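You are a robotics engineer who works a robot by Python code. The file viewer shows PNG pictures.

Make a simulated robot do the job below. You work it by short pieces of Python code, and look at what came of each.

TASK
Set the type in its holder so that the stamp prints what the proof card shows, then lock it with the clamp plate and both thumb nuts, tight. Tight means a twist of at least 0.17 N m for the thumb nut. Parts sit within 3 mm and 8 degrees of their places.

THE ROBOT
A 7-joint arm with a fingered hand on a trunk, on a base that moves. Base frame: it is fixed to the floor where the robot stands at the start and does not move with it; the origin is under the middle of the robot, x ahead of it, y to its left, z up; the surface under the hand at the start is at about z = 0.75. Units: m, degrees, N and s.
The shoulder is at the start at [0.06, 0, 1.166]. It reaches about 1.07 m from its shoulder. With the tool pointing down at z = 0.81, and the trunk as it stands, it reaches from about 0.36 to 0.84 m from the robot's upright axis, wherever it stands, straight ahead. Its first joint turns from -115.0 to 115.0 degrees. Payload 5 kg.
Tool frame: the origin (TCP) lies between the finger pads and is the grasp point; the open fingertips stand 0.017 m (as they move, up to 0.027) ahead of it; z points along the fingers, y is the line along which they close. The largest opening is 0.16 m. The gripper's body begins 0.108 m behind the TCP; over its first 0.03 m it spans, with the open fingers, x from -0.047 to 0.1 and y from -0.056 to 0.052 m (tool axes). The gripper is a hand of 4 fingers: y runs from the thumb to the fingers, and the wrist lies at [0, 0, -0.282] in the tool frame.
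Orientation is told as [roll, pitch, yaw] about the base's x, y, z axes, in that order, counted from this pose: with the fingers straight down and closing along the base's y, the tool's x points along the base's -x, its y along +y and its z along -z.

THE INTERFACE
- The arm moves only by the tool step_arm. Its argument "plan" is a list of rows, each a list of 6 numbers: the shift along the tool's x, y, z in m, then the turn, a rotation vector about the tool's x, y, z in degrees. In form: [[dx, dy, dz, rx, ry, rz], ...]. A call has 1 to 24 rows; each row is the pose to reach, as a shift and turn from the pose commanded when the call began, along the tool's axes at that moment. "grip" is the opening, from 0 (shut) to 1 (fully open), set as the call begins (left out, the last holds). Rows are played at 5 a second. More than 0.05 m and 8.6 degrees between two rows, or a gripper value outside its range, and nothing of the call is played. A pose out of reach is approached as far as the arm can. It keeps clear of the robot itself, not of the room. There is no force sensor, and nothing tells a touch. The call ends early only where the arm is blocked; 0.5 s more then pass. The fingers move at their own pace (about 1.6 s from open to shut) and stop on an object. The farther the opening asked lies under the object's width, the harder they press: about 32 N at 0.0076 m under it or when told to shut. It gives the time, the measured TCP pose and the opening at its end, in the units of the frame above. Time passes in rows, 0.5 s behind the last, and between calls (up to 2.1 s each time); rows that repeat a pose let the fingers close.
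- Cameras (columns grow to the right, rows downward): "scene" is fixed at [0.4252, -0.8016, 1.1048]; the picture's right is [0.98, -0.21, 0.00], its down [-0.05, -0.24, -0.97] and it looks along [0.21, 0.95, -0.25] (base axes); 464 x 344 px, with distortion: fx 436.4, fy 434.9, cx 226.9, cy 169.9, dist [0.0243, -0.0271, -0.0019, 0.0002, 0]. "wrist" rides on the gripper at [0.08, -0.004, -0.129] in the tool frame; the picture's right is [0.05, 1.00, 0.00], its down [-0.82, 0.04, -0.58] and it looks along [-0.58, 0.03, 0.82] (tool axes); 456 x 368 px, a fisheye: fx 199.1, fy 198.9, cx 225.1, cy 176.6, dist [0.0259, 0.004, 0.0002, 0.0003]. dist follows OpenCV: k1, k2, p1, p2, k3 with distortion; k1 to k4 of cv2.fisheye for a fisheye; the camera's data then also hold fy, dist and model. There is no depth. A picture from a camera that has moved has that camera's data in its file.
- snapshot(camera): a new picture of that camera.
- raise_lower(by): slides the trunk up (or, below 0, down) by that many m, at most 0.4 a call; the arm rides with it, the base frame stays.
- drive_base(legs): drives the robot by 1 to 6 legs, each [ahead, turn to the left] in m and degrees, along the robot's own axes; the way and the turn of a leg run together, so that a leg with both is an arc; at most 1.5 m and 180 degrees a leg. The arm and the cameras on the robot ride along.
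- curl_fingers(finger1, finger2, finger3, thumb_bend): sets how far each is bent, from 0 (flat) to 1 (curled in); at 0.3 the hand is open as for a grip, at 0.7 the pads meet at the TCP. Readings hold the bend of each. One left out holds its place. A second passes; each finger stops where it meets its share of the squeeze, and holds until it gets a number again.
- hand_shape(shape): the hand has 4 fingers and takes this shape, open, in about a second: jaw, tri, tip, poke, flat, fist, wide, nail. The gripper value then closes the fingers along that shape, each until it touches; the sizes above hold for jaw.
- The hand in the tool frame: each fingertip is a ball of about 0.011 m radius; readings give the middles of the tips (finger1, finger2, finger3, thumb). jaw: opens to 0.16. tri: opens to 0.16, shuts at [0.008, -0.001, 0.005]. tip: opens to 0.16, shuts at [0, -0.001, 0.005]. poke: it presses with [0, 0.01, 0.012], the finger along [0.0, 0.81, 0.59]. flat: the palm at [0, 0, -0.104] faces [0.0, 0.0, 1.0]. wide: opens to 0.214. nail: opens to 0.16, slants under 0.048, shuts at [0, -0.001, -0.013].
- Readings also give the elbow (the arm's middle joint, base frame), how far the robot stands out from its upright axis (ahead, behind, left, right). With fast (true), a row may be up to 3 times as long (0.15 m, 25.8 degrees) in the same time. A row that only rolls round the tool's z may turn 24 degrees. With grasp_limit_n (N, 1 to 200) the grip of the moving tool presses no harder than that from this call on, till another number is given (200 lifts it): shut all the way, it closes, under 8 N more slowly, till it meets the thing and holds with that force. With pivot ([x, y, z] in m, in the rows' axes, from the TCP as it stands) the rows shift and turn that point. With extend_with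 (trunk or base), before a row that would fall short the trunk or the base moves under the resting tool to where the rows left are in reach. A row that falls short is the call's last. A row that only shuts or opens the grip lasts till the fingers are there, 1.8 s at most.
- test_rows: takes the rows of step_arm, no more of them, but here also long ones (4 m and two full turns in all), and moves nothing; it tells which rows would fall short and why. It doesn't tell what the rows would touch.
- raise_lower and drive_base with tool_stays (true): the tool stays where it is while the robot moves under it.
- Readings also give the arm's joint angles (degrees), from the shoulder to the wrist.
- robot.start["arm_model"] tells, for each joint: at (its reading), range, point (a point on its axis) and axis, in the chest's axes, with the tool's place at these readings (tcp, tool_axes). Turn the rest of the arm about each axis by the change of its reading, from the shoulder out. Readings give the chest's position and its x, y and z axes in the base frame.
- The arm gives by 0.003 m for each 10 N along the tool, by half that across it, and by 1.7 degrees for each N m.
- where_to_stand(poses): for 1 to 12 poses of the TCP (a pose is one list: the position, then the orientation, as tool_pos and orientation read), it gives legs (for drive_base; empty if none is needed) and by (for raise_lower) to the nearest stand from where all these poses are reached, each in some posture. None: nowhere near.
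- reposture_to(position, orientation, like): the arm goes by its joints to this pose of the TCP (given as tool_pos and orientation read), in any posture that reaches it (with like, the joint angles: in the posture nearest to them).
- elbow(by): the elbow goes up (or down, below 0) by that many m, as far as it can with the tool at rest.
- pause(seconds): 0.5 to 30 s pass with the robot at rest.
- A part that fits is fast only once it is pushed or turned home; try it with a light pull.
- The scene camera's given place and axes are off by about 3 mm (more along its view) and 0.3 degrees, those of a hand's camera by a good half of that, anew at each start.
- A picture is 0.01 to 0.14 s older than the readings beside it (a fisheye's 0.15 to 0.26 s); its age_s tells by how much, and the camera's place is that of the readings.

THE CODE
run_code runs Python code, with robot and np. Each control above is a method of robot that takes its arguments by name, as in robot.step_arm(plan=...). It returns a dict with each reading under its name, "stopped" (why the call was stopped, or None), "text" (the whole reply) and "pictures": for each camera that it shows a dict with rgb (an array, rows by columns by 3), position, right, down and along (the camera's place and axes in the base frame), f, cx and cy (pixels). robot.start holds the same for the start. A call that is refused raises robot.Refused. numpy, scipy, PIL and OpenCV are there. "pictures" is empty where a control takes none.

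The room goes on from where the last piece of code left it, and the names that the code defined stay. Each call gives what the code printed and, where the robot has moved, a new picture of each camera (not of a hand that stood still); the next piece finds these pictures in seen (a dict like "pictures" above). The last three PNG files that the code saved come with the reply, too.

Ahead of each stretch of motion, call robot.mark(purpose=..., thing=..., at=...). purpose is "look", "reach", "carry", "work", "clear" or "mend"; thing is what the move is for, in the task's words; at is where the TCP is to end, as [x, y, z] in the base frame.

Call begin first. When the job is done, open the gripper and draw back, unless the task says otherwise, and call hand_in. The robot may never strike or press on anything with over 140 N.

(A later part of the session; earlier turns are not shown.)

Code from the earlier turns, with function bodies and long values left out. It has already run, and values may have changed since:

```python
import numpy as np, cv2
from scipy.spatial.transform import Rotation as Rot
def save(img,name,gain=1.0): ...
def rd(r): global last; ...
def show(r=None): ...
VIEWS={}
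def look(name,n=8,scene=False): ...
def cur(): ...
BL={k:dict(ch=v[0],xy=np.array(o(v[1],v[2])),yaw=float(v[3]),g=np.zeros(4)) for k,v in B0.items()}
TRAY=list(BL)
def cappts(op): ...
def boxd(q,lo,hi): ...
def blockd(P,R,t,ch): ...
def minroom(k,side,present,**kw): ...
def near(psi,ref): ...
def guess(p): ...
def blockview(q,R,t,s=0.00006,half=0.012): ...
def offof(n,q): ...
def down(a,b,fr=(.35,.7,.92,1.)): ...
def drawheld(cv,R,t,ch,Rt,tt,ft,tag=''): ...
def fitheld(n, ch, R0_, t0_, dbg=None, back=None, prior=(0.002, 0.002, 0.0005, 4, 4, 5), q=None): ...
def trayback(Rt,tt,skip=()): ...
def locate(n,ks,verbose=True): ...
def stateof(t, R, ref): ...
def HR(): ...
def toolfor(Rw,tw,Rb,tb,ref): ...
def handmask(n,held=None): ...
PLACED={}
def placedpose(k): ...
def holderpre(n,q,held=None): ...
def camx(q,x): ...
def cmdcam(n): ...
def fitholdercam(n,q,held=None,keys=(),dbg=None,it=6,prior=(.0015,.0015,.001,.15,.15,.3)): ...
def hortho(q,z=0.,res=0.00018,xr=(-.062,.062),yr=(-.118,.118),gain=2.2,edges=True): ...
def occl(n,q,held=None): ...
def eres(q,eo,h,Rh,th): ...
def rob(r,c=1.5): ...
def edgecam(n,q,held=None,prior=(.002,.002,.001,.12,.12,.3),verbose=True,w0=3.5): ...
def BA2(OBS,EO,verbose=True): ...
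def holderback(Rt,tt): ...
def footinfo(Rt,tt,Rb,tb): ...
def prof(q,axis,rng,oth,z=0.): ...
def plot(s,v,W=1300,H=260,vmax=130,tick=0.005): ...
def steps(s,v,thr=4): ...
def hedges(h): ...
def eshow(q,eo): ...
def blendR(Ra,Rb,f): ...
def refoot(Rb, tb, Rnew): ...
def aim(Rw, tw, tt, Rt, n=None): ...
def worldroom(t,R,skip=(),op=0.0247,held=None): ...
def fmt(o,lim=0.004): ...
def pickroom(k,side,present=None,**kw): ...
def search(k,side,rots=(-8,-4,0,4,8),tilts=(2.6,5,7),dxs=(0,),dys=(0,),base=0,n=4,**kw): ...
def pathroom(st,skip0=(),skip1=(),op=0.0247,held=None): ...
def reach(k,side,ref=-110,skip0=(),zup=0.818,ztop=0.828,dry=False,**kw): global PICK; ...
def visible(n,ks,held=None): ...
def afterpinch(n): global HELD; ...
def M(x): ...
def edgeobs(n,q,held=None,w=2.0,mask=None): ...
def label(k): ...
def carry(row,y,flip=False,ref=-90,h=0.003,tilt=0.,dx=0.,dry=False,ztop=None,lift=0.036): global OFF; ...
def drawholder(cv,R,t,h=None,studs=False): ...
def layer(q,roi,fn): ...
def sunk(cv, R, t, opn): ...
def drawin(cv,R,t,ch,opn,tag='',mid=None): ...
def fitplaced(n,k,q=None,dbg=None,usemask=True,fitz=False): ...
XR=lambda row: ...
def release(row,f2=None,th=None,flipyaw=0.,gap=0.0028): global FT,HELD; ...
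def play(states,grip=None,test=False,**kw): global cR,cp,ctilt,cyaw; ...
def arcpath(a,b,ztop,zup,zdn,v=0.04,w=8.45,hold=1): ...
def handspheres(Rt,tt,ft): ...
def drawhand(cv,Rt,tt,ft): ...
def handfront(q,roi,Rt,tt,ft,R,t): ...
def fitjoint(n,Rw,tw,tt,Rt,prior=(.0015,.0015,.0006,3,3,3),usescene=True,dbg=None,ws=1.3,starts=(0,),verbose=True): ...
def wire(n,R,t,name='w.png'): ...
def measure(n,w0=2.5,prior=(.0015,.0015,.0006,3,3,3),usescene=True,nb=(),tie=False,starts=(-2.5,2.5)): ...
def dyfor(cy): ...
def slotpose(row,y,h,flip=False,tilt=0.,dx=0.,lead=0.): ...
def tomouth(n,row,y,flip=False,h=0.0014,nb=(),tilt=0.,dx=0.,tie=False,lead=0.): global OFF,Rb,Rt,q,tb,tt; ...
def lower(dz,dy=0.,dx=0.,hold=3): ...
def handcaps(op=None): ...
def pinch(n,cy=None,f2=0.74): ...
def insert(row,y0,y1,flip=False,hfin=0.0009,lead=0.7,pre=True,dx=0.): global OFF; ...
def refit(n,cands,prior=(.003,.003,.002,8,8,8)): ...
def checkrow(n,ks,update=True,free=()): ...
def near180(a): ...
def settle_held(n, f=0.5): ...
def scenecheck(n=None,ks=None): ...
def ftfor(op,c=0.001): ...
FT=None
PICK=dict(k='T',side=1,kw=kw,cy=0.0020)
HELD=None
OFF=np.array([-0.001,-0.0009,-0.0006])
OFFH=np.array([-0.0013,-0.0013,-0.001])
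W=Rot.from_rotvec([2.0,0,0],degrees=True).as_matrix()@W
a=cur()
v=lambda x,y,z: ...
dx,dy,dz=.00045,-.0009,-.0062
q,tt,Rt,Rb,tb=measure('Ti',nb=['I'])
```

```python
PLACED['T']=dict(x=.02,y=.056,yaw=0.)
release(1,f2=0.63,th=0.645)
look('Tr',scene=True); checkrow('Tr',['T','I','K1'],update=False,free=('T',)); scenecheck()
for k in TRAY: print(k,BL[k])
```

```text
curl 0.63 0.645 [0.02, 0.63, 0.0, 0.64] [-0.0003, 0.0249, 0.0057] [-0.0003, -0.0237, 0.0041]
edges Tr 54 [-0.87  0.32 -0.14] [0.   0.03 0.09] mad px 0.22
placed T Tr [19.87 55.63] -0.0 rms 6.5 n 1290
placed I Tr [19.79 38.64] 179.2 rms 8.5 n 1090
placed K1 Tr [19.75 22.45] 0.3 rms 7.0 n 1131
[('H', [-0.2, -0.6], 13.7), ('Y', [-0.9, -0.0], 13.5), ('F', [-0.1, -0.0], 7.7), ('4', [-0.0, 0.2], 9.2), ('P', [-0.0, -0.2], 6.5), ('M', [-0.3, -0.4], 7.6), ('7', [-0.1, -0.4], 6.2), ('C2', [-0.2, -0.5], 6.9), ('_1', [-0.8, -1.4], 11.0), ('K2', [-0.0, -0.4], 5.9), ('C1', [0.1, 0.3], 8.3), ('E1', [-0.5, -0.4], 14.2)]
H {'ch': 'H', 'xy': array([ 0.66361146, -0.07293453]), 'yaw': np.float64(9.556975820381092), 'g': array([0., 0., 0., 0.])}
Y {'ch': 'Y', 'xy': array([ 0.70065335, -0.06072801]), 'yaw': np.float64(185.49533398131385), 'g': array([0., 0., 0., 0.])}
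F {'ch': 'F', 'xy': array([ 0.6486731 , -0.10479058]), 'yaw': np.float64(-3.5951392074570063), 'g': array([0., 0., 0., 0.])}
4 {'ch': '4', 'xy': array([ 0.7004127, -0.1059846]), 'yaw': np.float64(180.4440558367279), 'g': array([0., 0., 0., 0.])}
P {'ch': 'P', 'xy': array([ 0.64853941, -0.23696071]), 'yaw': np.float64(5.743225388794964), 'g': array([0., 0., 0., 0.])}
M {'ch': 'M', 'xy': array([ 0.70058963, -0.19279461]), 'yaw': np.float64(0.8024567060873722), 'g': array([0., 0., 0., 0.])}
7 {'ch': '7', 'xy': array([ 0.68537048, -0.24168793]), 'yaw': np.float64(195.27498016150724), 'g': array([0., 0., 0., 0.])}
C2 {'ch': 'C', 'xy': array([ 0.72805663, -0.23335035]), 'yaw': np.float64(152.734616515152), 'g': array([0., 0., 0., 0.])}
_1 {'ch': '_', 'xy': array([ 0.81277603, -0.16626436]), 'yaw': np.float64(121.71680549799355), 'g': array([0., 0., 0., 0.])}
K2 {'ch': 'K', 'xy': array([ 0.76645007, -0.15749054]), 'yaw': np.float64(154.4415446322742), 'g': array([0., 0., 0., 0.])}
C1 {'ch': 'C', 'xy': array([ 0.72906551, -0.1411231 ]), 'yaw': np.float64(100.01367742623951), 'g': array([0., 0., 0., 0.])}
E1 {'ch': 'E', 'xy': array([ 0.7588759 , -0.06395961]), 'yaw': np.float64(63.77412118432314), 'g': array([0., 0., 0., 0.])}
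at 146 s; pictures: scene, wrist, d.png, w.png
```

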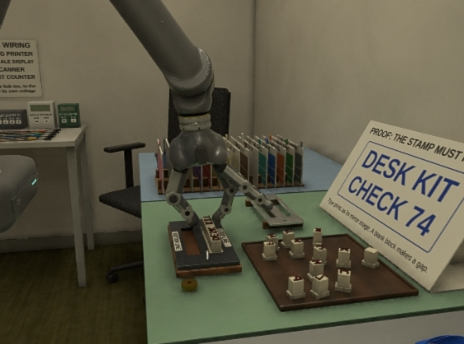

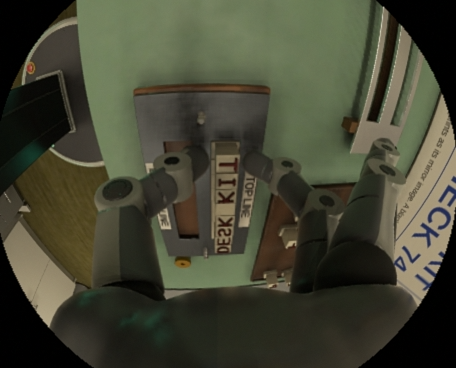

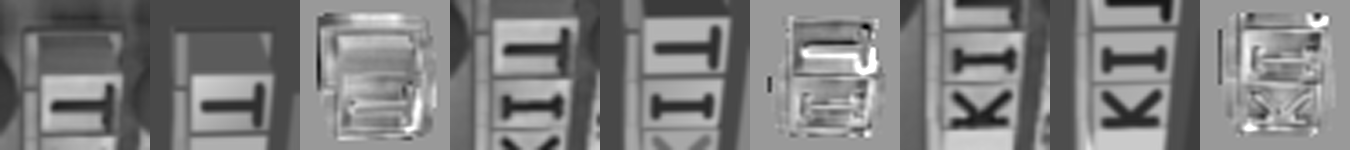

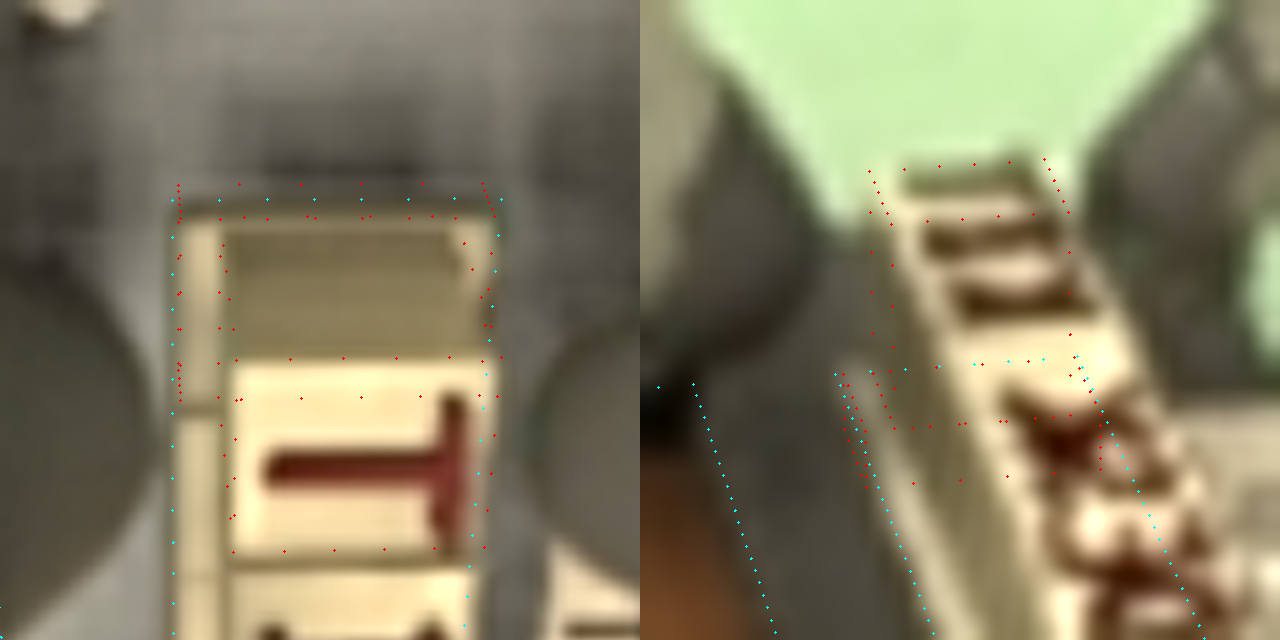

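```python
PLACED['T'].update(x=.01995,y=.0557)
for side in (1,-1):
    for base in (90,-90):
        print('H narrow',side,base,'psi',BL['H']['yaw']-90*side+base)
        search('H',side,rots=(-10,-5,0,5,10),tilts=(0,2.6,5),dxs=(-.002,0,.002),base=base,n=2,d=.0042)
print('H wide')
for side in (1,-1): search('H',side,rots=(-20,-15,-10,0,10,15,20),tilts=(0,3.5,7),dxs=(-.002,0,.002),n=2,d=.0042)
```

```text
H narrow 1 90 psi 9.556975820381098
   H 1 (1.54, {'rot': 100, 'tilt': 5, 'dx': -0.002, 'dy': 0}, {'F': 3.9, '4': 3.6})
   H 1 (1.52, {'rot': 100, 'tilt': 2.6, 'dx': -0.002, 'dy': 0}, {'F': 3.9, '4': 4.1})
H narrow 1 -90 psi -170.4430241796189
   H 1 (2.14, {'rot': -80, 'tilt': 5, 'dx': 0, 'dy': 0}, {'F': 3.5})
   H 1 (2.12, {'rot': -80, 'tilt': 2.6, 'dx': 0, 'dy': 0}, {'F': 3.5})
H narrow -1 90 psi 189.5569758203811
   H -1 (2.14, {'rot': 100, 'tilt': 5, 'dx': 0, 'dy': 0}, {'F': 3.5})
   H -1 (2.12, {'rot': 100, 'tilt': 2.6, 'dx': 0, 'dy': 0}, {'F': 3.5})
H narrow -1 -90 psi 9.556975820381098
   H -1 (1.54, {'rot': -80, 'tilt': 5, 'dx': -0.002, 'dy': 0}, {'F': 3.9, '4': 3.6})
   H -1 (1.52, {'rot': -80, 'tilt': 2.6, 'dx': -0.002, 'dy': 0}, {'F': 3.9, '4': 4.1})
H wide
   H 1 (-1.43, {'rot': -20, 'tilt': 3.5, 'dx': -0.002, 'dy': 0}, {'Y': 0.8})
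   H 1 (-1.48, {'rot': -20, 'tilt': 7, 'dx': -0.002, 'dy': 0}, {'Y': 0.9})
   H -1 (-3.68, {'rot': -20, 'tilt': 7, 'dx': 0.002, 'dy': 0}, {'Y': -1.3, '4': 5.5, 'hE2': 4.0, 'hD': 1.5, 'hK3': 3.1, 'h_2': 3.0})
   H -1 (-4.93, {'rot': -20, 'tilt': 3.5, 'dx': 0, 'dy': 0}, {'Y': -3.3, 'hE2': -1.4, 'hD': -3.3, 'hK3': 0.2, 'h_2': -2.7, 'hK1': 0.9})
at 146 s; pictures: none, as the robot has not moved
```

```python
for rot in (95,97,100):
    for dx in (0,-.001,-.002):
        print(rot,dx,pickroom('H',1,rot=rot,tilt=2.6,dx=dx,dy=dyfor(.001),d=.0042))
st=reach('H',1,ref=0,skip0=('T',),zup=0.822,ztop=0.832,dry=True,rot=98,tilt=2.6,dx=-.0012,dy=dyfor(.001),d=.0042)
print(np.round(st,3))
```

```text
95 0 {'F': -0.3}
95 -0.001 {'F': 0.7}
95 -0.002 {'F': 1.7}
97 0 {'F': 0.5}
97 -0.001 {'F': 1.5}
97 -0.002 {'F': 2.5, '4': 5.7}
100 0 {'F': 1.8}
100 -0.001 {'F': 2.8, '4': 5.2}
100 -0.002 {'F': 3.8, '4': 4.3}
H psi 18 22 rows; room {'F': (2.1, 20)}
every row is in reach
fingertips at the last pose, as now bent (base frame): [[0.6, 0.035, 0.805], [0.659, -0.049, 0.781], [0.657, 0.054, 0.806], [0.673, -0.096, 0.781]]
[[  0.555   0.029   0.803 -91.723   0.026  -5.33 ]
 [  0.555   0.029   0.812 -91.723   0.026  -5.33 ]
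 [  0.555   0.029   0.822 -91.723   0.026  -5.33 ]
 [  0.558   0.026   0.829 -88.949   0.088  -5.175]
 [  0.564   0.021   0.832 -83.316   0.215  -4.86 ]
 [  0.572   0.013   0.832 -74.91    0.404  -4.389]
 [  0.581   0.005   0.832 -66.504   0.592  -3.919]
 [  0.589  -0.002   0.832 -58.098   0.781  -3.449]
 [  0.598  -0.01    0.832 -49.692   0.97   -2.978]
 [  0.606  -0.018   0.832 -41.286   1.158  -2.508]
 [  0.615  -0.025   0.832 -32.88    1.347  -2.038]
 [  0.623  -0.033   0.832 -24.474   1.536  -1.567]
 [  0.632  -0.041   0.832 -16.068   1.724  -1.097]
 [  0.641  -0.049   0.832  -7.661   1.913  -0.627]
 [  0.649  -0.056   0.832   0.745   2.102  -0.156]
 [  0.658  -0.064   0.832   9.151   2.29    0.314]
 [  0.663  -0.069   0.827  14.783   2.417   0.629]
 [  0.666  -0.072   0.813  17.557   2.479   0.784]
 [  0.666  -0.072   0.808  17.557   2.479   0.784]
 [  0.666  -0.072   0.799  17.557   2.479   0.784]
 [  0.666  -0.072   0.791  17.557   2.479   0.784]
 [  0.666  -0.072   0.786  17.557   2.479   0.784]]
at 146 s; pictures: scene, wrist
```

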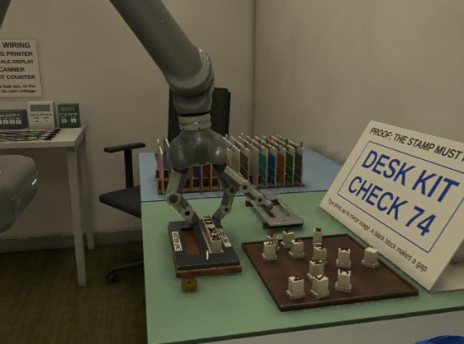

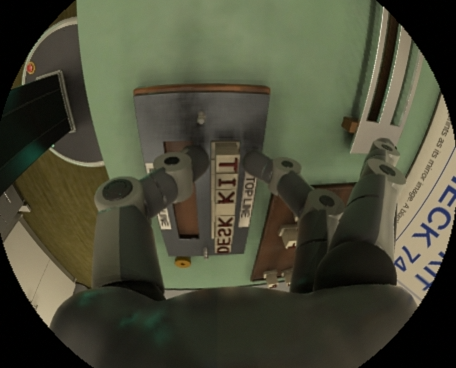

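```python
st=reach('H',1,ref=0,skip0=('T',),zup=0.820,ztop=0.832,rot=100,tilt=2.6,dx=-.001,dy=dyfor(.0),d=.0042); PICK['cy']=0.0
look('Ha'); p=VIEWS['Ha']; save(np.clip(cv2.resize(p['rgb'][100:230,150:300].astype(np.float32),None,fx=6,fy=6,interpolation=cv2.INTER_CUBIC)*1.6,0,255),'d.png')
```

```text
H psi 20 22 rows; room {'F': (2.6, 20)}
{'t': 150.2, 'stopped': None, 'tool_pos': [0.6652, -0.0718, 0.7867], 'orientation': [2.5, 0.1, 19.3], 'opening': 0.1371, 'bend': [0.02, 0.63, 0.0, 0.64], 'fingertips': [[0.0299, 0.124, -0.0146], [-0.0003, 0.0249, 0.0057], [-0.0304, 0.1249, -0.0149], [-0.0003, -0.0237, 0.0041]], 'joint angles': [11.3, 33.9, 3.5, 100.7, -14.1, 54.4, -132.4]}
at 150 s; pictures: scene, wrist, d.png
```

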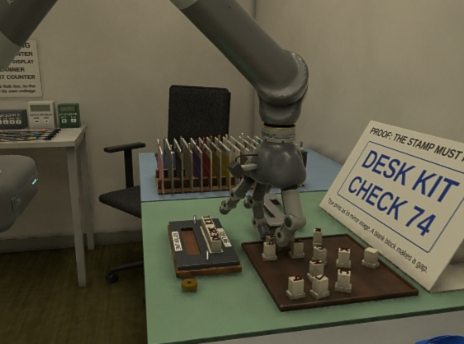

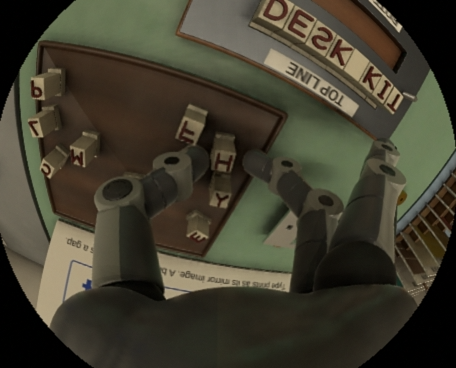

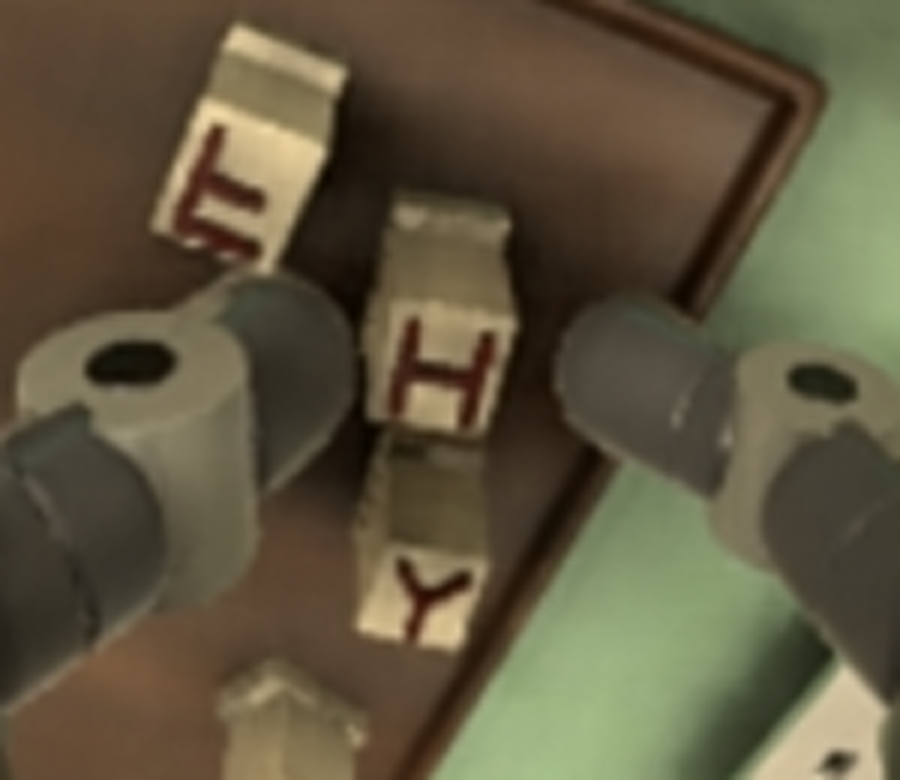

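```python
pinch('Hp'); settle_held('Hp')
print(np.round(HELD['R'],3))
for ref in (0,): carry(-1,-.0375,flip=False,ref=ref,dry=True,ztop=0.835)
```

```text
thumb aim 0.675 [0.02, 0.68, 0.0, 0.68] [0.0005, 0.0156, 0.0048] [-0.0002, -0.0195, 0.0051]
['M', 'P', '7', 'E1', 'C2']
Hp tool-cmd [-1.25 -1.01  0.38] [ 0.07 -0.05 -0.13] px [0.13 0.21 0.19 0.06 0.04]
stood at [ 0.99 -0.68  1.64]
held Hp t [ 1.06 -0.63  1.59] d [ 0.06  0.08 -0.05] [-2.62  0.52 -4.29] rms 6.7
world lean [ 1.26 -2.31] yaw change 4.33 foot shift [-0.69  1.16  0.08]
gap 13.1 [ 1.06 -0.83  1.59]
[[-0.991 -0.134 -0.004]
 [-0.134  0.991  0.024]
 [ 0.001  0.024 -1.   ]]
H psi 7 [ 1.4 -0.1] 16 rows; room {'F': (2.3, 0)}
every row is in reach
fingertips at the last pose, as now bent (base frame): [[0.473, 0.055, 0.821], [0.516, -0.048, 0.8], [0.532, 0.063, 0.823], [0.52, -0.083, 0.799]]
at 151 s; pictures: scene, wrist, d.png
```

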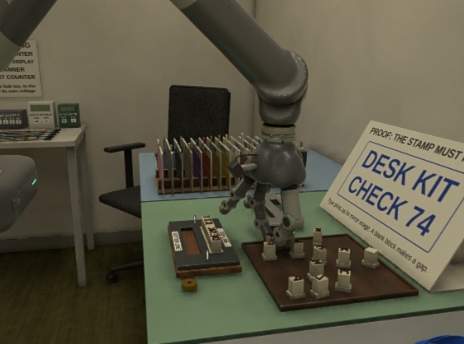

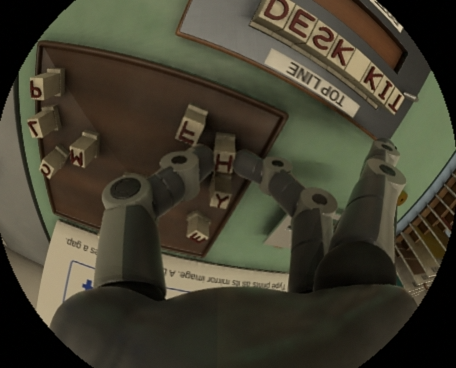

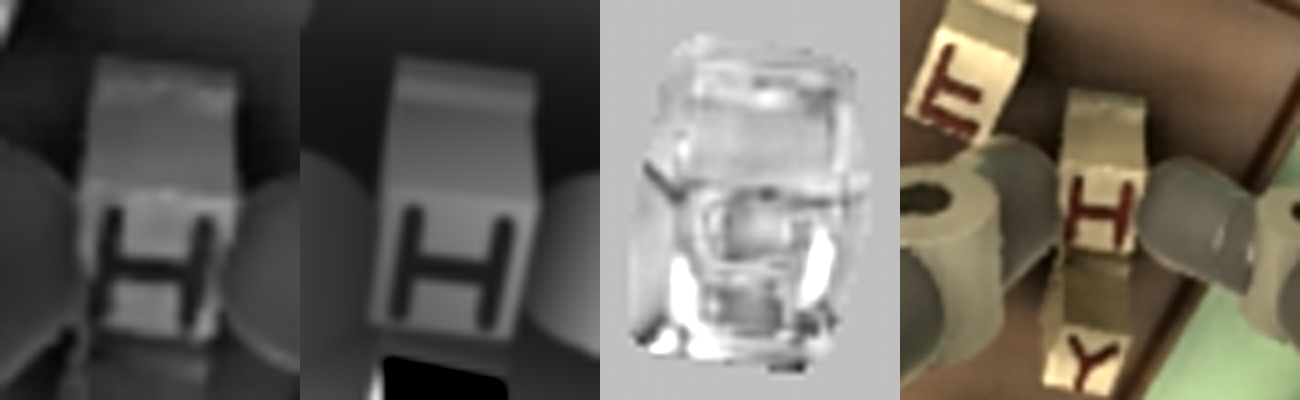

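```python
HELD['R']=Rot.from_rotvec([0,0,-2.0],degrees=True).as_matrix()@HELD['R']; print(np.round(HELD['R'],3))
carry(-1,-.0375,flip=False,ref=0,ztop=0.835)
look('Hc',scene=True); q,tt,Rt,Rb,tb=measure('Hc',nb=['E2','S'],prior=(.0015,.0015,.0006,4,4,5))
```

```text
[[-0.995 -0.1   -0.004]
 [-0.1    0.995  0.024]
 [ 0.001  0.024 -1.   ]]
H psi 5 [ 1.4 -0.1] 16 rows; room {'F': (2.3, 0)}
{'t': 154.8, 'stopped': None, 'tool_pos': [0.5181, -0.0639, 0.8052], 'orientation': [1.6, -0.1, 4.8], 'opening': 0.1307, 'bend': [0.02, 0.67, 0.0, 0.68], 'fingertips': [[0.0299, 0.124, -0.0146], [0.0, 0.0176, 0.0056], [-0.0304, 0.1249, -0.0149], [-0.0006, -0.0181, 0.0035]], 'joint angles': [11.8, 15.1, 1.7, 128.5, -9.2, 42.7, -117.6]}
edges Hc 65 [ 0.07 -0.08  0.37] [ 0.03 -0.02 -0.08] mad px 0.14
placed E2 Hc [ 20.39 -41.19] 0.8 rms 8.0 n 510
placed S Hc [ 20.77 -25.2 ] 179.7 rms 8.8 n 703
tool-cmd [-1.17 -1.44 -0.6 ] [ 0.03 -0.02 -0.08]
starts [(36671, [-1.5, 0.9, 1.2]), (36677, [-1.4, 0.9, 1.3])]
joint Hc in hand [0.92 0.98 1.74] d(world) [-0.01  1.82 -0.11] [-1.45  0.89  1.2 ] rms 4.1
foot in holder frame [-20.24 -36.52   3.3 ] yaw 1.10 lean x 0.84 y 1.45
at 155 s; pictures: scene, wrist, d.png, w.png
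```

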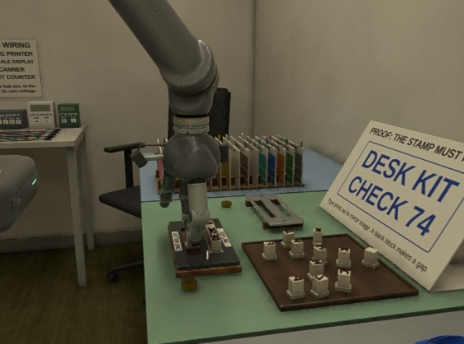

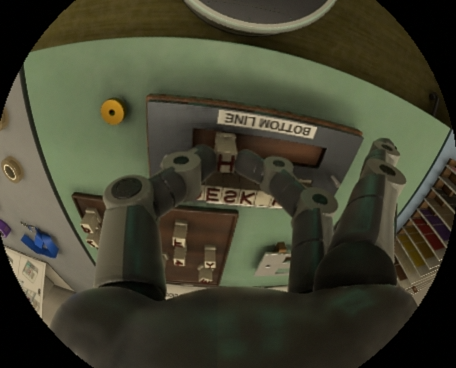

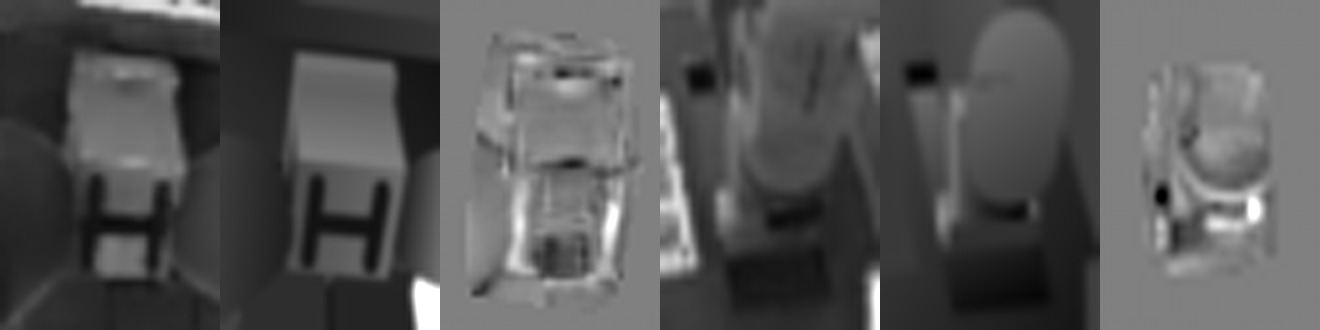

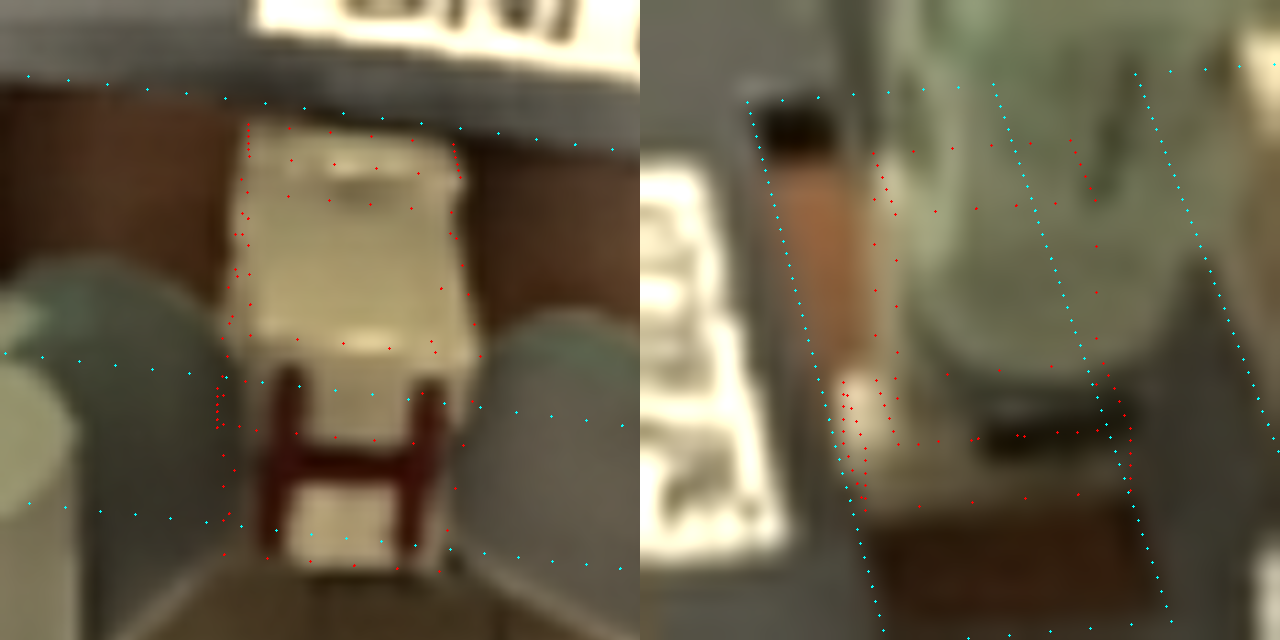

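```python
tomouth('Hm',-1,-.0372,h=0.0012)
```

```text
move [-0.16 -1.45 -2.1 ] [-1.11  1.42 -0.91]
edges Hm 65 [ 0.25 -0.26  0.2 ] [ 0.01 -0.01  0.11] mad px 0.13
tool-cmd [-0.92 -1.53 -0.58] [ 0.01 -0.01  0.11]
starts [(33617, [-0.2, 0.4, 0.6]), (33674, [-0.2, 0.5, 0.8])]
joint Hm in hand [0.78 1.07 1.83] d(world) [ 0.13  0.1  -0.09] [-0.18  0.36  0.56] rms 3.6
foot in holder frame [-19.73 -37.29   1.13] yaw 0.75 lean x 0.36 y 0.21
at 156 s; pictures: scene, wrist, d.png, w.png
```

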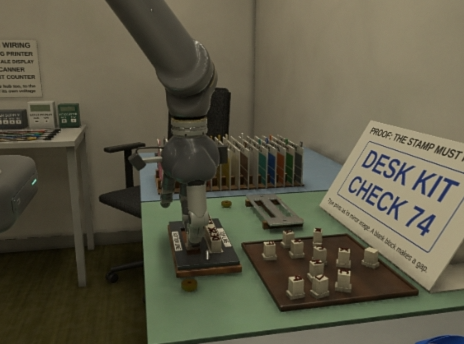

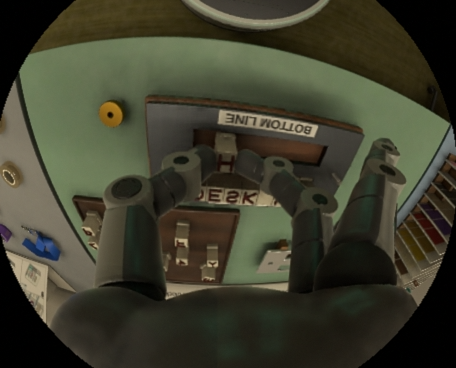

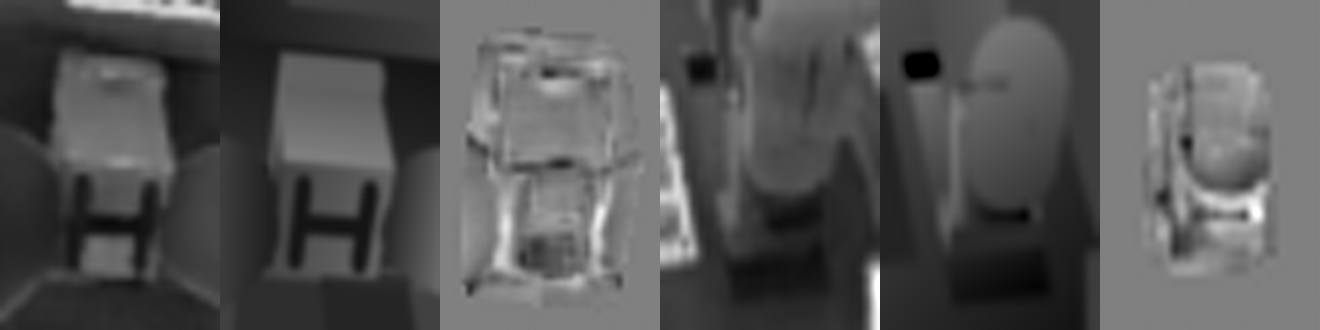

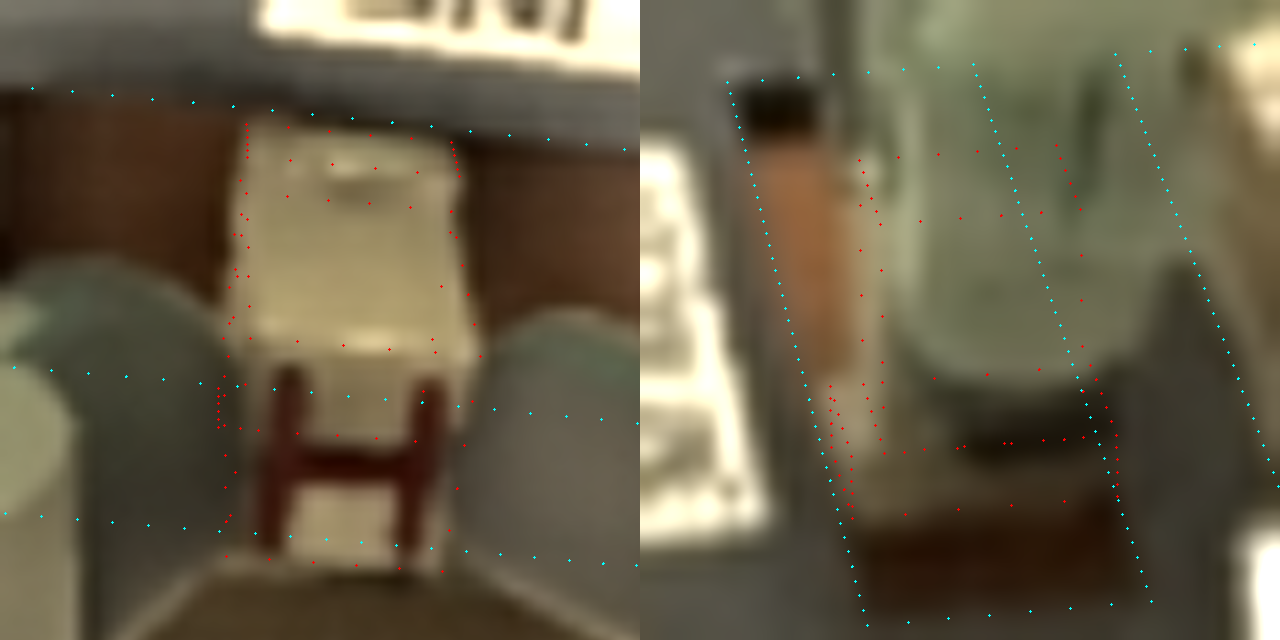

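```python
lower(-0.0060,0,-0.0001); show()
look('Hi',scene=True); q,tt,Rt,Rb,tb=measure('Hi')
```

```text
{'t': 157.2, 'stopped': None, 'tool_pos': [0.5172, -0.0657, 0.7955], 'orientation': [2.6, -1.2, 4.0], 'opening': 0.1307, 'bend': [0.02, 0.67, 0.0, 0.68], 'fingertips': [[0.0299, 0.124, -0.0146], [0.0, 0.0176, 0.0056], [-0.0304, 0.1249, -0.0149], [-0.0006, -0.0181, 0.0035]], 'joint angles': [13.3, 15.7, 2.1, 129.4, -6.3, 40.0, -118.9]}
edges Hi 62 [ 0.26 -0.2  -0.13] [-0.01  0.    0.04] mad px 0.14
tool-cmd [-0.92 -1.6  -0.93] [-0.01  0.    0.04]
starts [(31871, [0.2, -0.3, -0.0]), (31989, [0.4, -0.3, 0.4])]
joint Hi in hand [0.77 1.08 1.91] d(world) [ 0.01  0.01 -0.07] [ 0.16 -0.28 -0.02] rms 3.6
foot in holder frame [-19.68 -37.28  -5.29] yaw 0.67 lean x 0.09 y 0.07
at 157 s; pictures: scene, wrist, d.png, w.png
```

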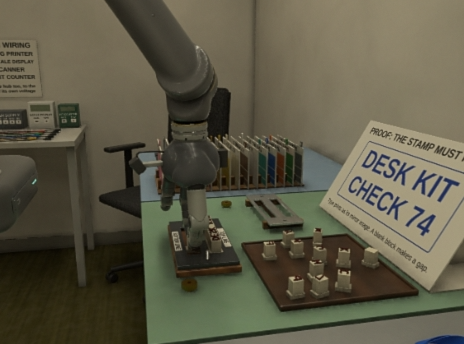

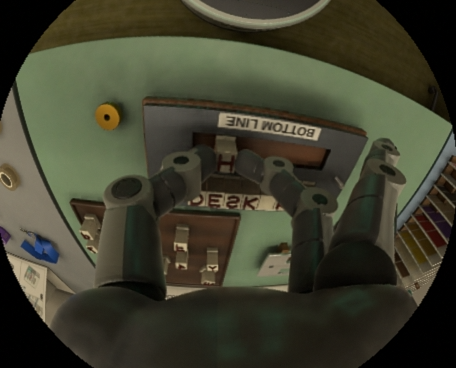

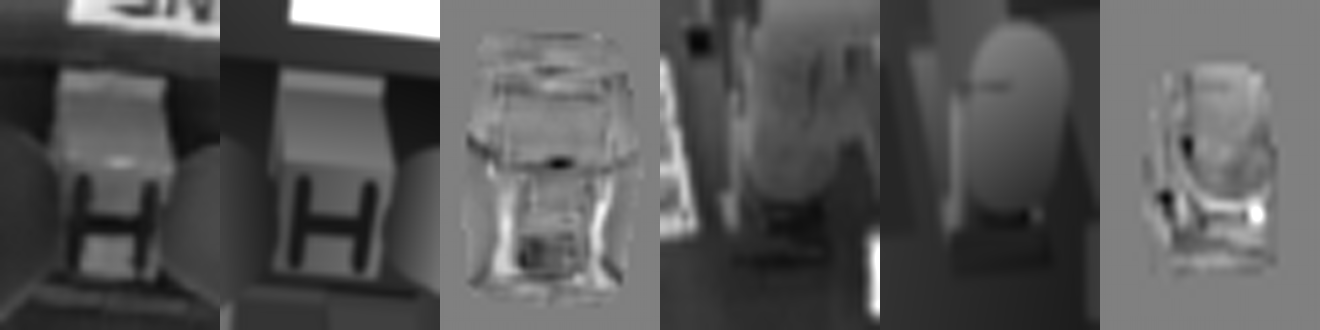

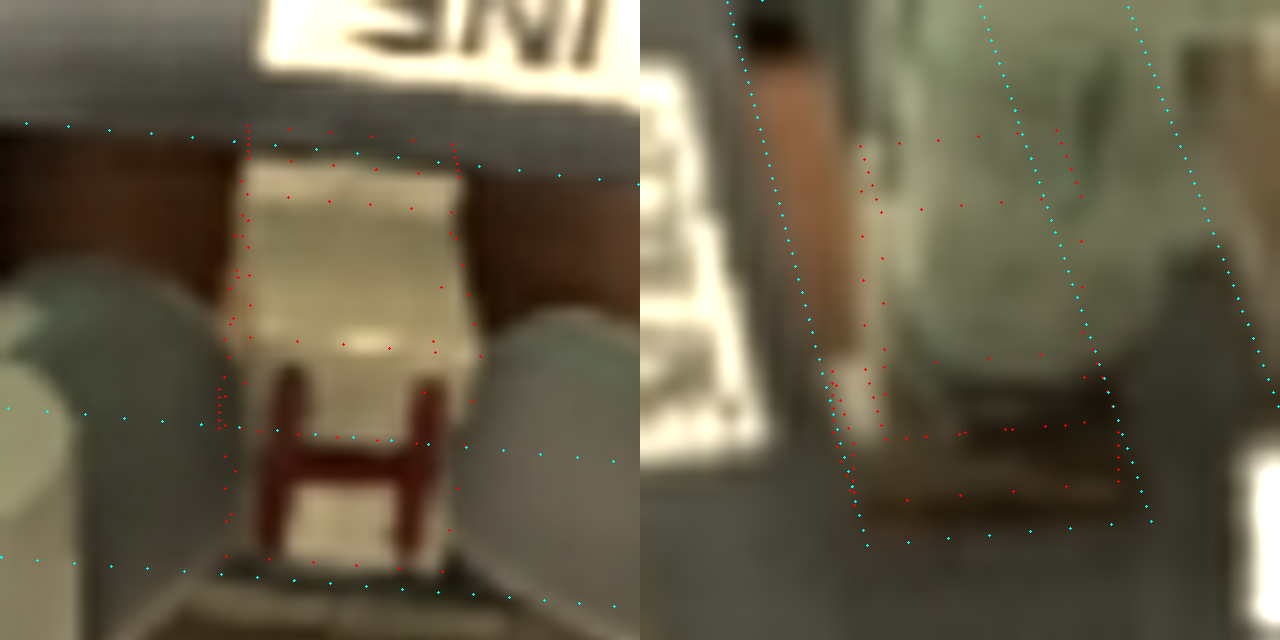

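```python
PLACED['H']=dict(x=-.0197,y=-.0373,yaw=0.5)
release(-1,f2=0.635,th=0.64)
look('Hr',scene=True); checkrow('Hr',['H'],update=True,free=('H',)); scenecheck()
def gaproom(Rh,th_,y,lean,h,fy,row=-1,flip=False):
    global FT
    Rw,tw=slotpose(row,y,h,flip=flip,tilt=lean); R=Rw@Rh.T; t=tw-R@th_
    FT=np.array(last['fingertips']); FT[1]=[0,fy,.0055]; FT[3]=[0,-.02,.004]
    P,r=cappts(None); FT=None; P=P@R.T+t
    return min((blockd(P,*placedpose(k),BL[k]['ch'])-r).min() for k in PLACED if PLACED[k]['x']>0)
def heldof(rel,zt,cy=.0026):
    R=Rot.from_euler('x',rel,degrees=True).as_matrix()@np.array([[0,1,0],[1,0,0],[0,0,-1.]]); return R,np.array([0,cy,zt])
print(np.round(heldof(6.9,.0005)[0],3))
for rel,zt in((3.5,.0005),(6.9,.0005),(6.9,.002),(10,.002)):
    print('rel',rel,'ztop',zt)
    for lean in(0,3,5,7):
        print('  lean',lean,[[round(gaproom(*heldof(rel,zt),-.025,lean,h,fy)*1e3,1) for fy in(.0199,.0226,.0249)] for h in(.001,.0025,.004)])
```

```text
curl 0.635 0.64 [0.02, 0.63, 0.0, 0.64] [-0.0004, 0.0242, 0.0056] [0.0005, -0.0243, 0.0046]
edges Hr 62 [ 0.27 -0.23 -0.07] [-0.01 -0.    0.02] mad px 0.13
placed H Hr [-19.67 -37.78] 1.2 rms 6.4 n 1188
[('Y', [-0.7, -0.3], 13.8), ('F', [-0.0, -0.1], 11.6), ('4', [0.0, 0.0], 8.9), ('P', [-0.1, -0.2], 6.5), ('M', [-0.3, -0.4], 7.5), ('7', [-0.1, -0.4], 5.7), ('C2', [-0.1, -0.4], 7.0), ('_1', [-0.8, -1.4], 10.6), ('K2', [-0.0, -0.4], 5.8), ('C1', [0.1, 0.3], 8.2), ('E1', [-0.6, -0.4], 13.9)]
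[[ 0.     1.     0.   ]
 [ 0.993  0.     0.12 ]
 [ 0.12   0.    -0.993]]
rel 3.5 ztop 0.0005
  lean 0 [[np.float64(-2.5), np.float64(-3.9), np.float64(-5.3)], [np.float64(-1.4), np.float64(-2.9), np.float64(-4.2)], [np.float64(-0.4), np.float64(-1.9), np.float64(-3.3)]]
  lean 3 [[np.float64(-0.4), np.float64(-1.8), np.float64(-3.2)], [np.float64(0.6), np.float64(-0.8), np.float64(-2.2)], [np.float64(1.6), np.float64(0.1), np.float64(-1.8)]]
  lean 5 [[np.float64(1.1), np.float64(-0.4), np.float64(-1.7)], [np.float64(2.0), np.float64(0.5), np.float64(-1.0)], [np.float64(3.0), np.float64(1.3), np.float64(-1.0)]]
  lean 7 [[np.float64(2.5), np.float64(1.1), np.float64(-0.3)], [np.float64(3.4), np.float64(1.9), np.float64(-0.2)], [np.float64(4.3), np.float64(2.2), np.float64(0.1)]]
rel 6.9 ztop 0.0005
  lean 0 [[np.float64(-1.3), np.float64(-2.8), np.float64(-4.1)], [np.float64(-0.3), np.float64(-1.8), np.float64(-3.3)], [np.float64(0.7), np.float64(-1.0), np.float64(-2.3)]]
  lean 3 [[np.float64(0.8), np.float64(-0.7), np.float64(-2.1)], [np.float64(1.8), np.float64(0.3), np.float64(-2.1)], [np.float64(2.7), np.float64(0.3), np.float64(-0.6)]]
  lean 5 [[np.float64(2.2), np.float64(0.7), np.float64(-1.2)], [np.float64(3.2), np.float64(1.1), np.float64(-1.0)], [np.float64(3.8), np.float64(1.2), np.float64(0.5)]]
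  lean 7 [[np.float64(3.6), np.float64(2.0), np.float64(-0.3)], [np.float64(4.5), np.float64(2.0), np.float64(0.3)], [np.float64(4.7), np.float64(2.5), np.float64(1.5)]]
rel 6.9 ztop 0.002
  lean 0 [[np.float64(-0.2), np.float64(-1.7), np.float64(-3.2)], [np.float64(0.8), np.float64(-0.8), np.float64(-2.3)], [np.float64(1.8), np.float64(-0.8), np.float64(-1.3)]]
  lean 3 [[np.float64(2.0), np.float64(0.4), np.float64(-1.8)], [np.float64(2.9), np.float64(0.5), np.float64(-0.7)], [np.float64(3.3), np.float64(0.9), np.float64(0.2)]]
  lean 5 [[np.float64(3.4), np.float64(1.4), np.float64(-0.9)], [np.float64(4.2), np.float64(1.5), np.float64(0.5)], [np.float64(4.3), np.float64(2.3), np.float64(1.0)]]
  lean 7 [[np.float64(4.8), np.float64(2.4), np.float64(0.5)], [np.float64(5.1), np.float64(2.8), np.float64(1.8)], [np.float64(5.4), np.float64(3.6), np.float64(2.1)]]
rel 10 ztop 0.002
  lean 0 [[np.float64(0.9), np.float64(-1.0), np.float64(-2.1)], [np.float64(1.8), np.float64(-1.0), np.float64(-1.4)], [np.float64(1.9), np.float64(0.2), np.float64(-1.3)]]
  lean 3 [[np.float64(3.0), np.float64(0.4), np.float64(-0.4)], [np.float64(3.2), np.float64(1.0), np.float64(-0.0)], [np.float64(3.5), np.float64(2.2), np.float64(0.2)]]
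  lean 5 [[np.float64(4.1), np.float64(1.5), np.float64(0.7)], [np.float64(4.2), np.float64(2.4), np.float64(0.9)], [np.float64(4.8), np.float64(3.3), np.float64(1.5)]]
  lean 7 [[np.float64(5.1), np.float64(2.9), np.float64(1.8)], [np.float64(5.4), np.float64(3.8), np.float64(2.0)], [np.float64(6.0), np.float64(4.4), np.float64(2.8)]]
at 158 s; pictures: scene, wrist, d.png, w.png
```

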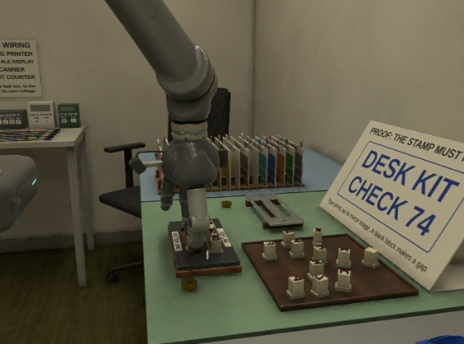

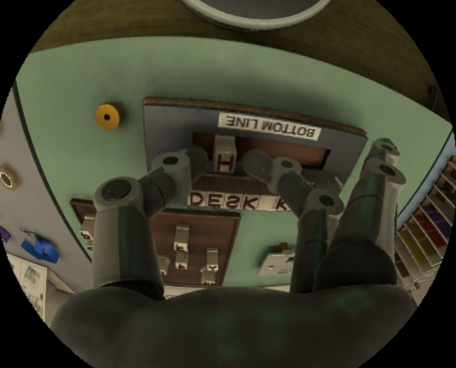

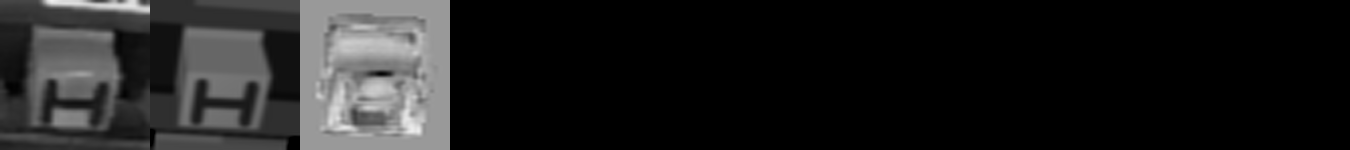

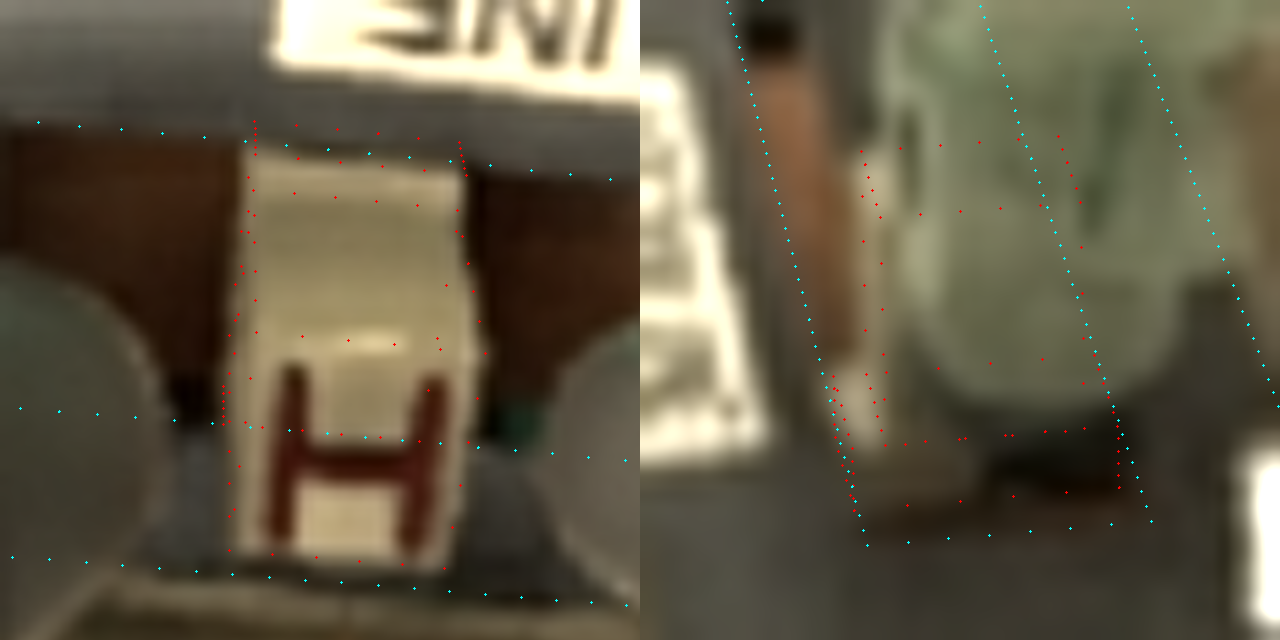

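```python
for tl in(3.5,5,7):
    print(tl,[pickroom('C1',1,rot=r,tilt=tl,dy=dyfor(.002),d=.0036) for r in(-4,0,4)])
st=reach('C1',1,ref=0,skip0=('H',),zup=0.820,ztop=0.832,dry=True,rot=0,tilt=5,dy=dyfor(.002),d=.0036)
print(np.round(st,3))
```

```text
3.5 [{}, {'4': 5.0}, {'4': 3.2}]
5 [{}, {'4': 5.1}, {'4': 3.3}]
7 [{}, {'4': 5.2}, {'4': 3.4}]
C1 psi 10 14 rows; room {}
every row is in reach
fingertips at the last pose, as now bent (base frame): [[0.68, -0.028, 0.81], [0.727, -0.119, 0.781], [0.739, -0.017, 0.811], [0.735, -0.167, 0.779]]
[[ 0.517 -0.065  0.807  3.758  2.787 -1.007]
 [ 0.517 -0.065  0.82   3.758  2.787 -1.007]
 [ 0.529 -0.069  0.828  4.102  2.905 -0.904]
 [ 0.553 -0.078  0.832  4.8    3.143 -0.694]
 [ 0.588 -0.09   0.832  5.843  3.499 -0.381]
 [ 0.624 -0.103  0.832  6.886  3.855 -0.069]
 [ 0.66  -0.116  0.832  7.928  4.212  0.244]
 [ 0.695 -0.129  0.832  8.971  4.568  0.557]
 [ 0.719 -0.138  0.827  9.67   4.806  0.766]
 [ 0.731 -0.142  0.813 10.014  4.924  0.869]
 [ 0.731 -0.142  0.808 10.014  4.924  0.869]
 [ 0.731 -0.142  0.799 10.014  4.924  0.869]
 [ 0.731 -0.142  0.79  10.014  4.924  0.869]
 [ 0.731 -0.142  0.786 10.014  4.924  0.869]]
at 158 s; pictures: scene, wrist
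```

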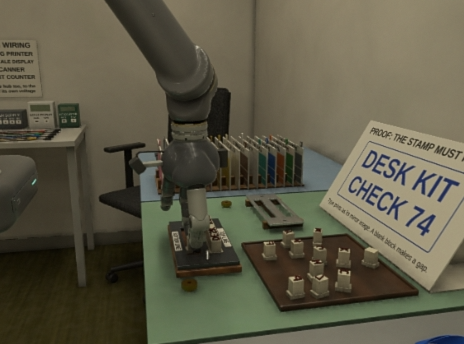

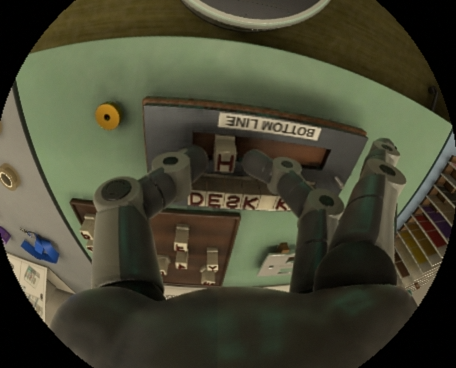

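```python
st=reach('C1',1,ref=0,skip0=('H',),zup=0.820,ztop=0.832,rot=0,tilt=5,dy=dyfor(.002),d=.0038); PICK['cy']=0.0016
pinch('C1p'); settle_held('C1p'); print(np.round(HELD['R'],3))
```

```text
C1 psi 10 14 rows; room {}
{'t': 161.4, 'stopped': None, 'tool_pos': [0.7295, -0.1434, 0.7848], 'orientation': [5.0, -0.1, 9.9], 'opening': 0.1373, 'bend': [0.02, 0.63, 0.0, 0.64], 'fingertips': [[0.0299, 0.124, -0.0146], [-0.0004, 0.0242, 0.0056], [-0.0304, 0.1249, -0.0149], [0.0005, -0.0243, 0.0046]], 'joint angles': [16.5, 44.0, 1.8, 82.5, -13.8, 65.3, -135.0]}
thumb aim 0.677 [0.02, 0.66, 0.0, 0.68] [-0.0003, 0.0191, 0.0048] [-0.0002, -0.0176, 0.0046]
['M', 'P', 'F', '7', '4', 'C2']
C1p tool-cmd [-1.81 -2.16 -1.52] [ 0.02 -0.04 -0.2 ] px [0.1  0.34 0.28 0.23 0.34 0.03]
stood at [-0.74  3.13 -0.78]
held C1p t [-0.82  1.64 -0.83] d [-0.07 -0.82 -0.05] [-0.07  0.71 -0.48] rms 4.8
world lean [0.67 0.05] yaw change 0.54 foot shift [ 0.   -1.47 -0.07]
gap 14.7 [-0.82  2.18 -0.83]
[[ 0.008  1.    -0.007]
 [ 0.996 -0.008  0.087]
 [ 0.087 -0.007 -0.996]]
at 163 s; pictures: scene, wrist, d.png
```

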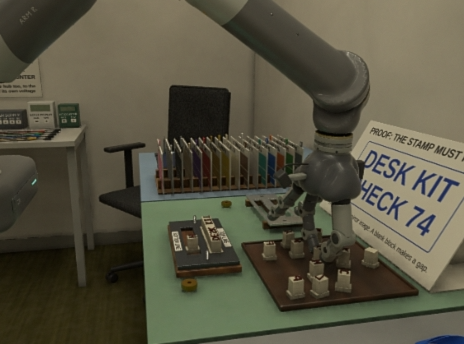

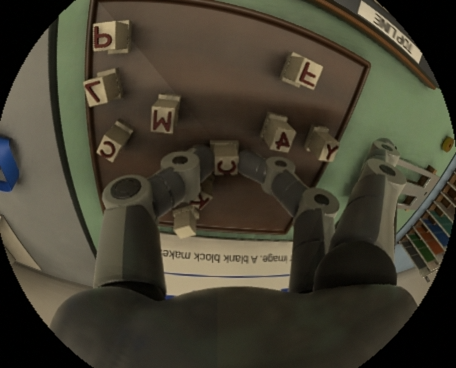

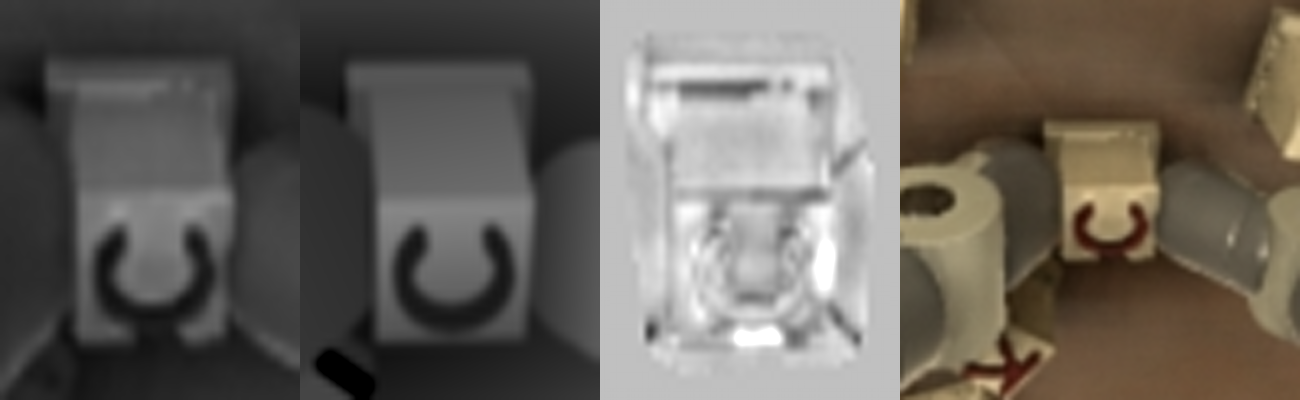

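```python
for lean in(5,7,8,9):
    print('  lean',lean,[[float(round(gaproom(HELD['R'],HELD['t'],-.056,lean,h,fy)*1e3,1)) for fy in(.0191,.0215,.0226,.024)] for h in(.002,.0025,.003,.010)])
carry(-1,-.0566,ref=-90,h=0.0048,tilt=7.5,dry=True,ztop=0.836)
```

```text
lean 5 [[1.0, -0.3, -1.0, -1.8], [1.2, -0.0, -0.7, -1.5], [1.5, 0.3, -0.4, -1.4], [4.7, 3.5, 2.5, 1.5]]
  lean 7 [[2.3, 1.0, 0.4, -0.6], [2.6, 1.3, 0.7, -0.6], [2.9, 1.6, 0.8, -0.6], [5.8, 4.4, 3.6, 2.7]]
  lean 8 [[3.0, 1.7, 1.0, -0.2], [3.3, 2.0, 1.2, -0.2], [3.5, 2.2, 1.2, -0.2], [6.4, 4.9, 4.1, 3.3]]
  lean 9 [[3.6, 2.4, 1.7, 0.3], [3.9, 2.6, 1.7, 0.3], [4.2, 2.8, 1.7, 0.3], [7.0, 5.5, 4.7, 3.9]]
C1 psi -91 [ -0.6 -12.5] 25 rows; room {'foot-hH': (3.0, 19), 'hH': (4.1, 21)}
every row is in reach
fingertips at the last pose, as now bent (base frame): [[0.63, -0.056, 0.843], [0.53, -0.084, 0.802], [0.629, -0.116, 0.845], [0.494, -0.083, 0.794]]
at 163 s; pictures: scene, wrist
```

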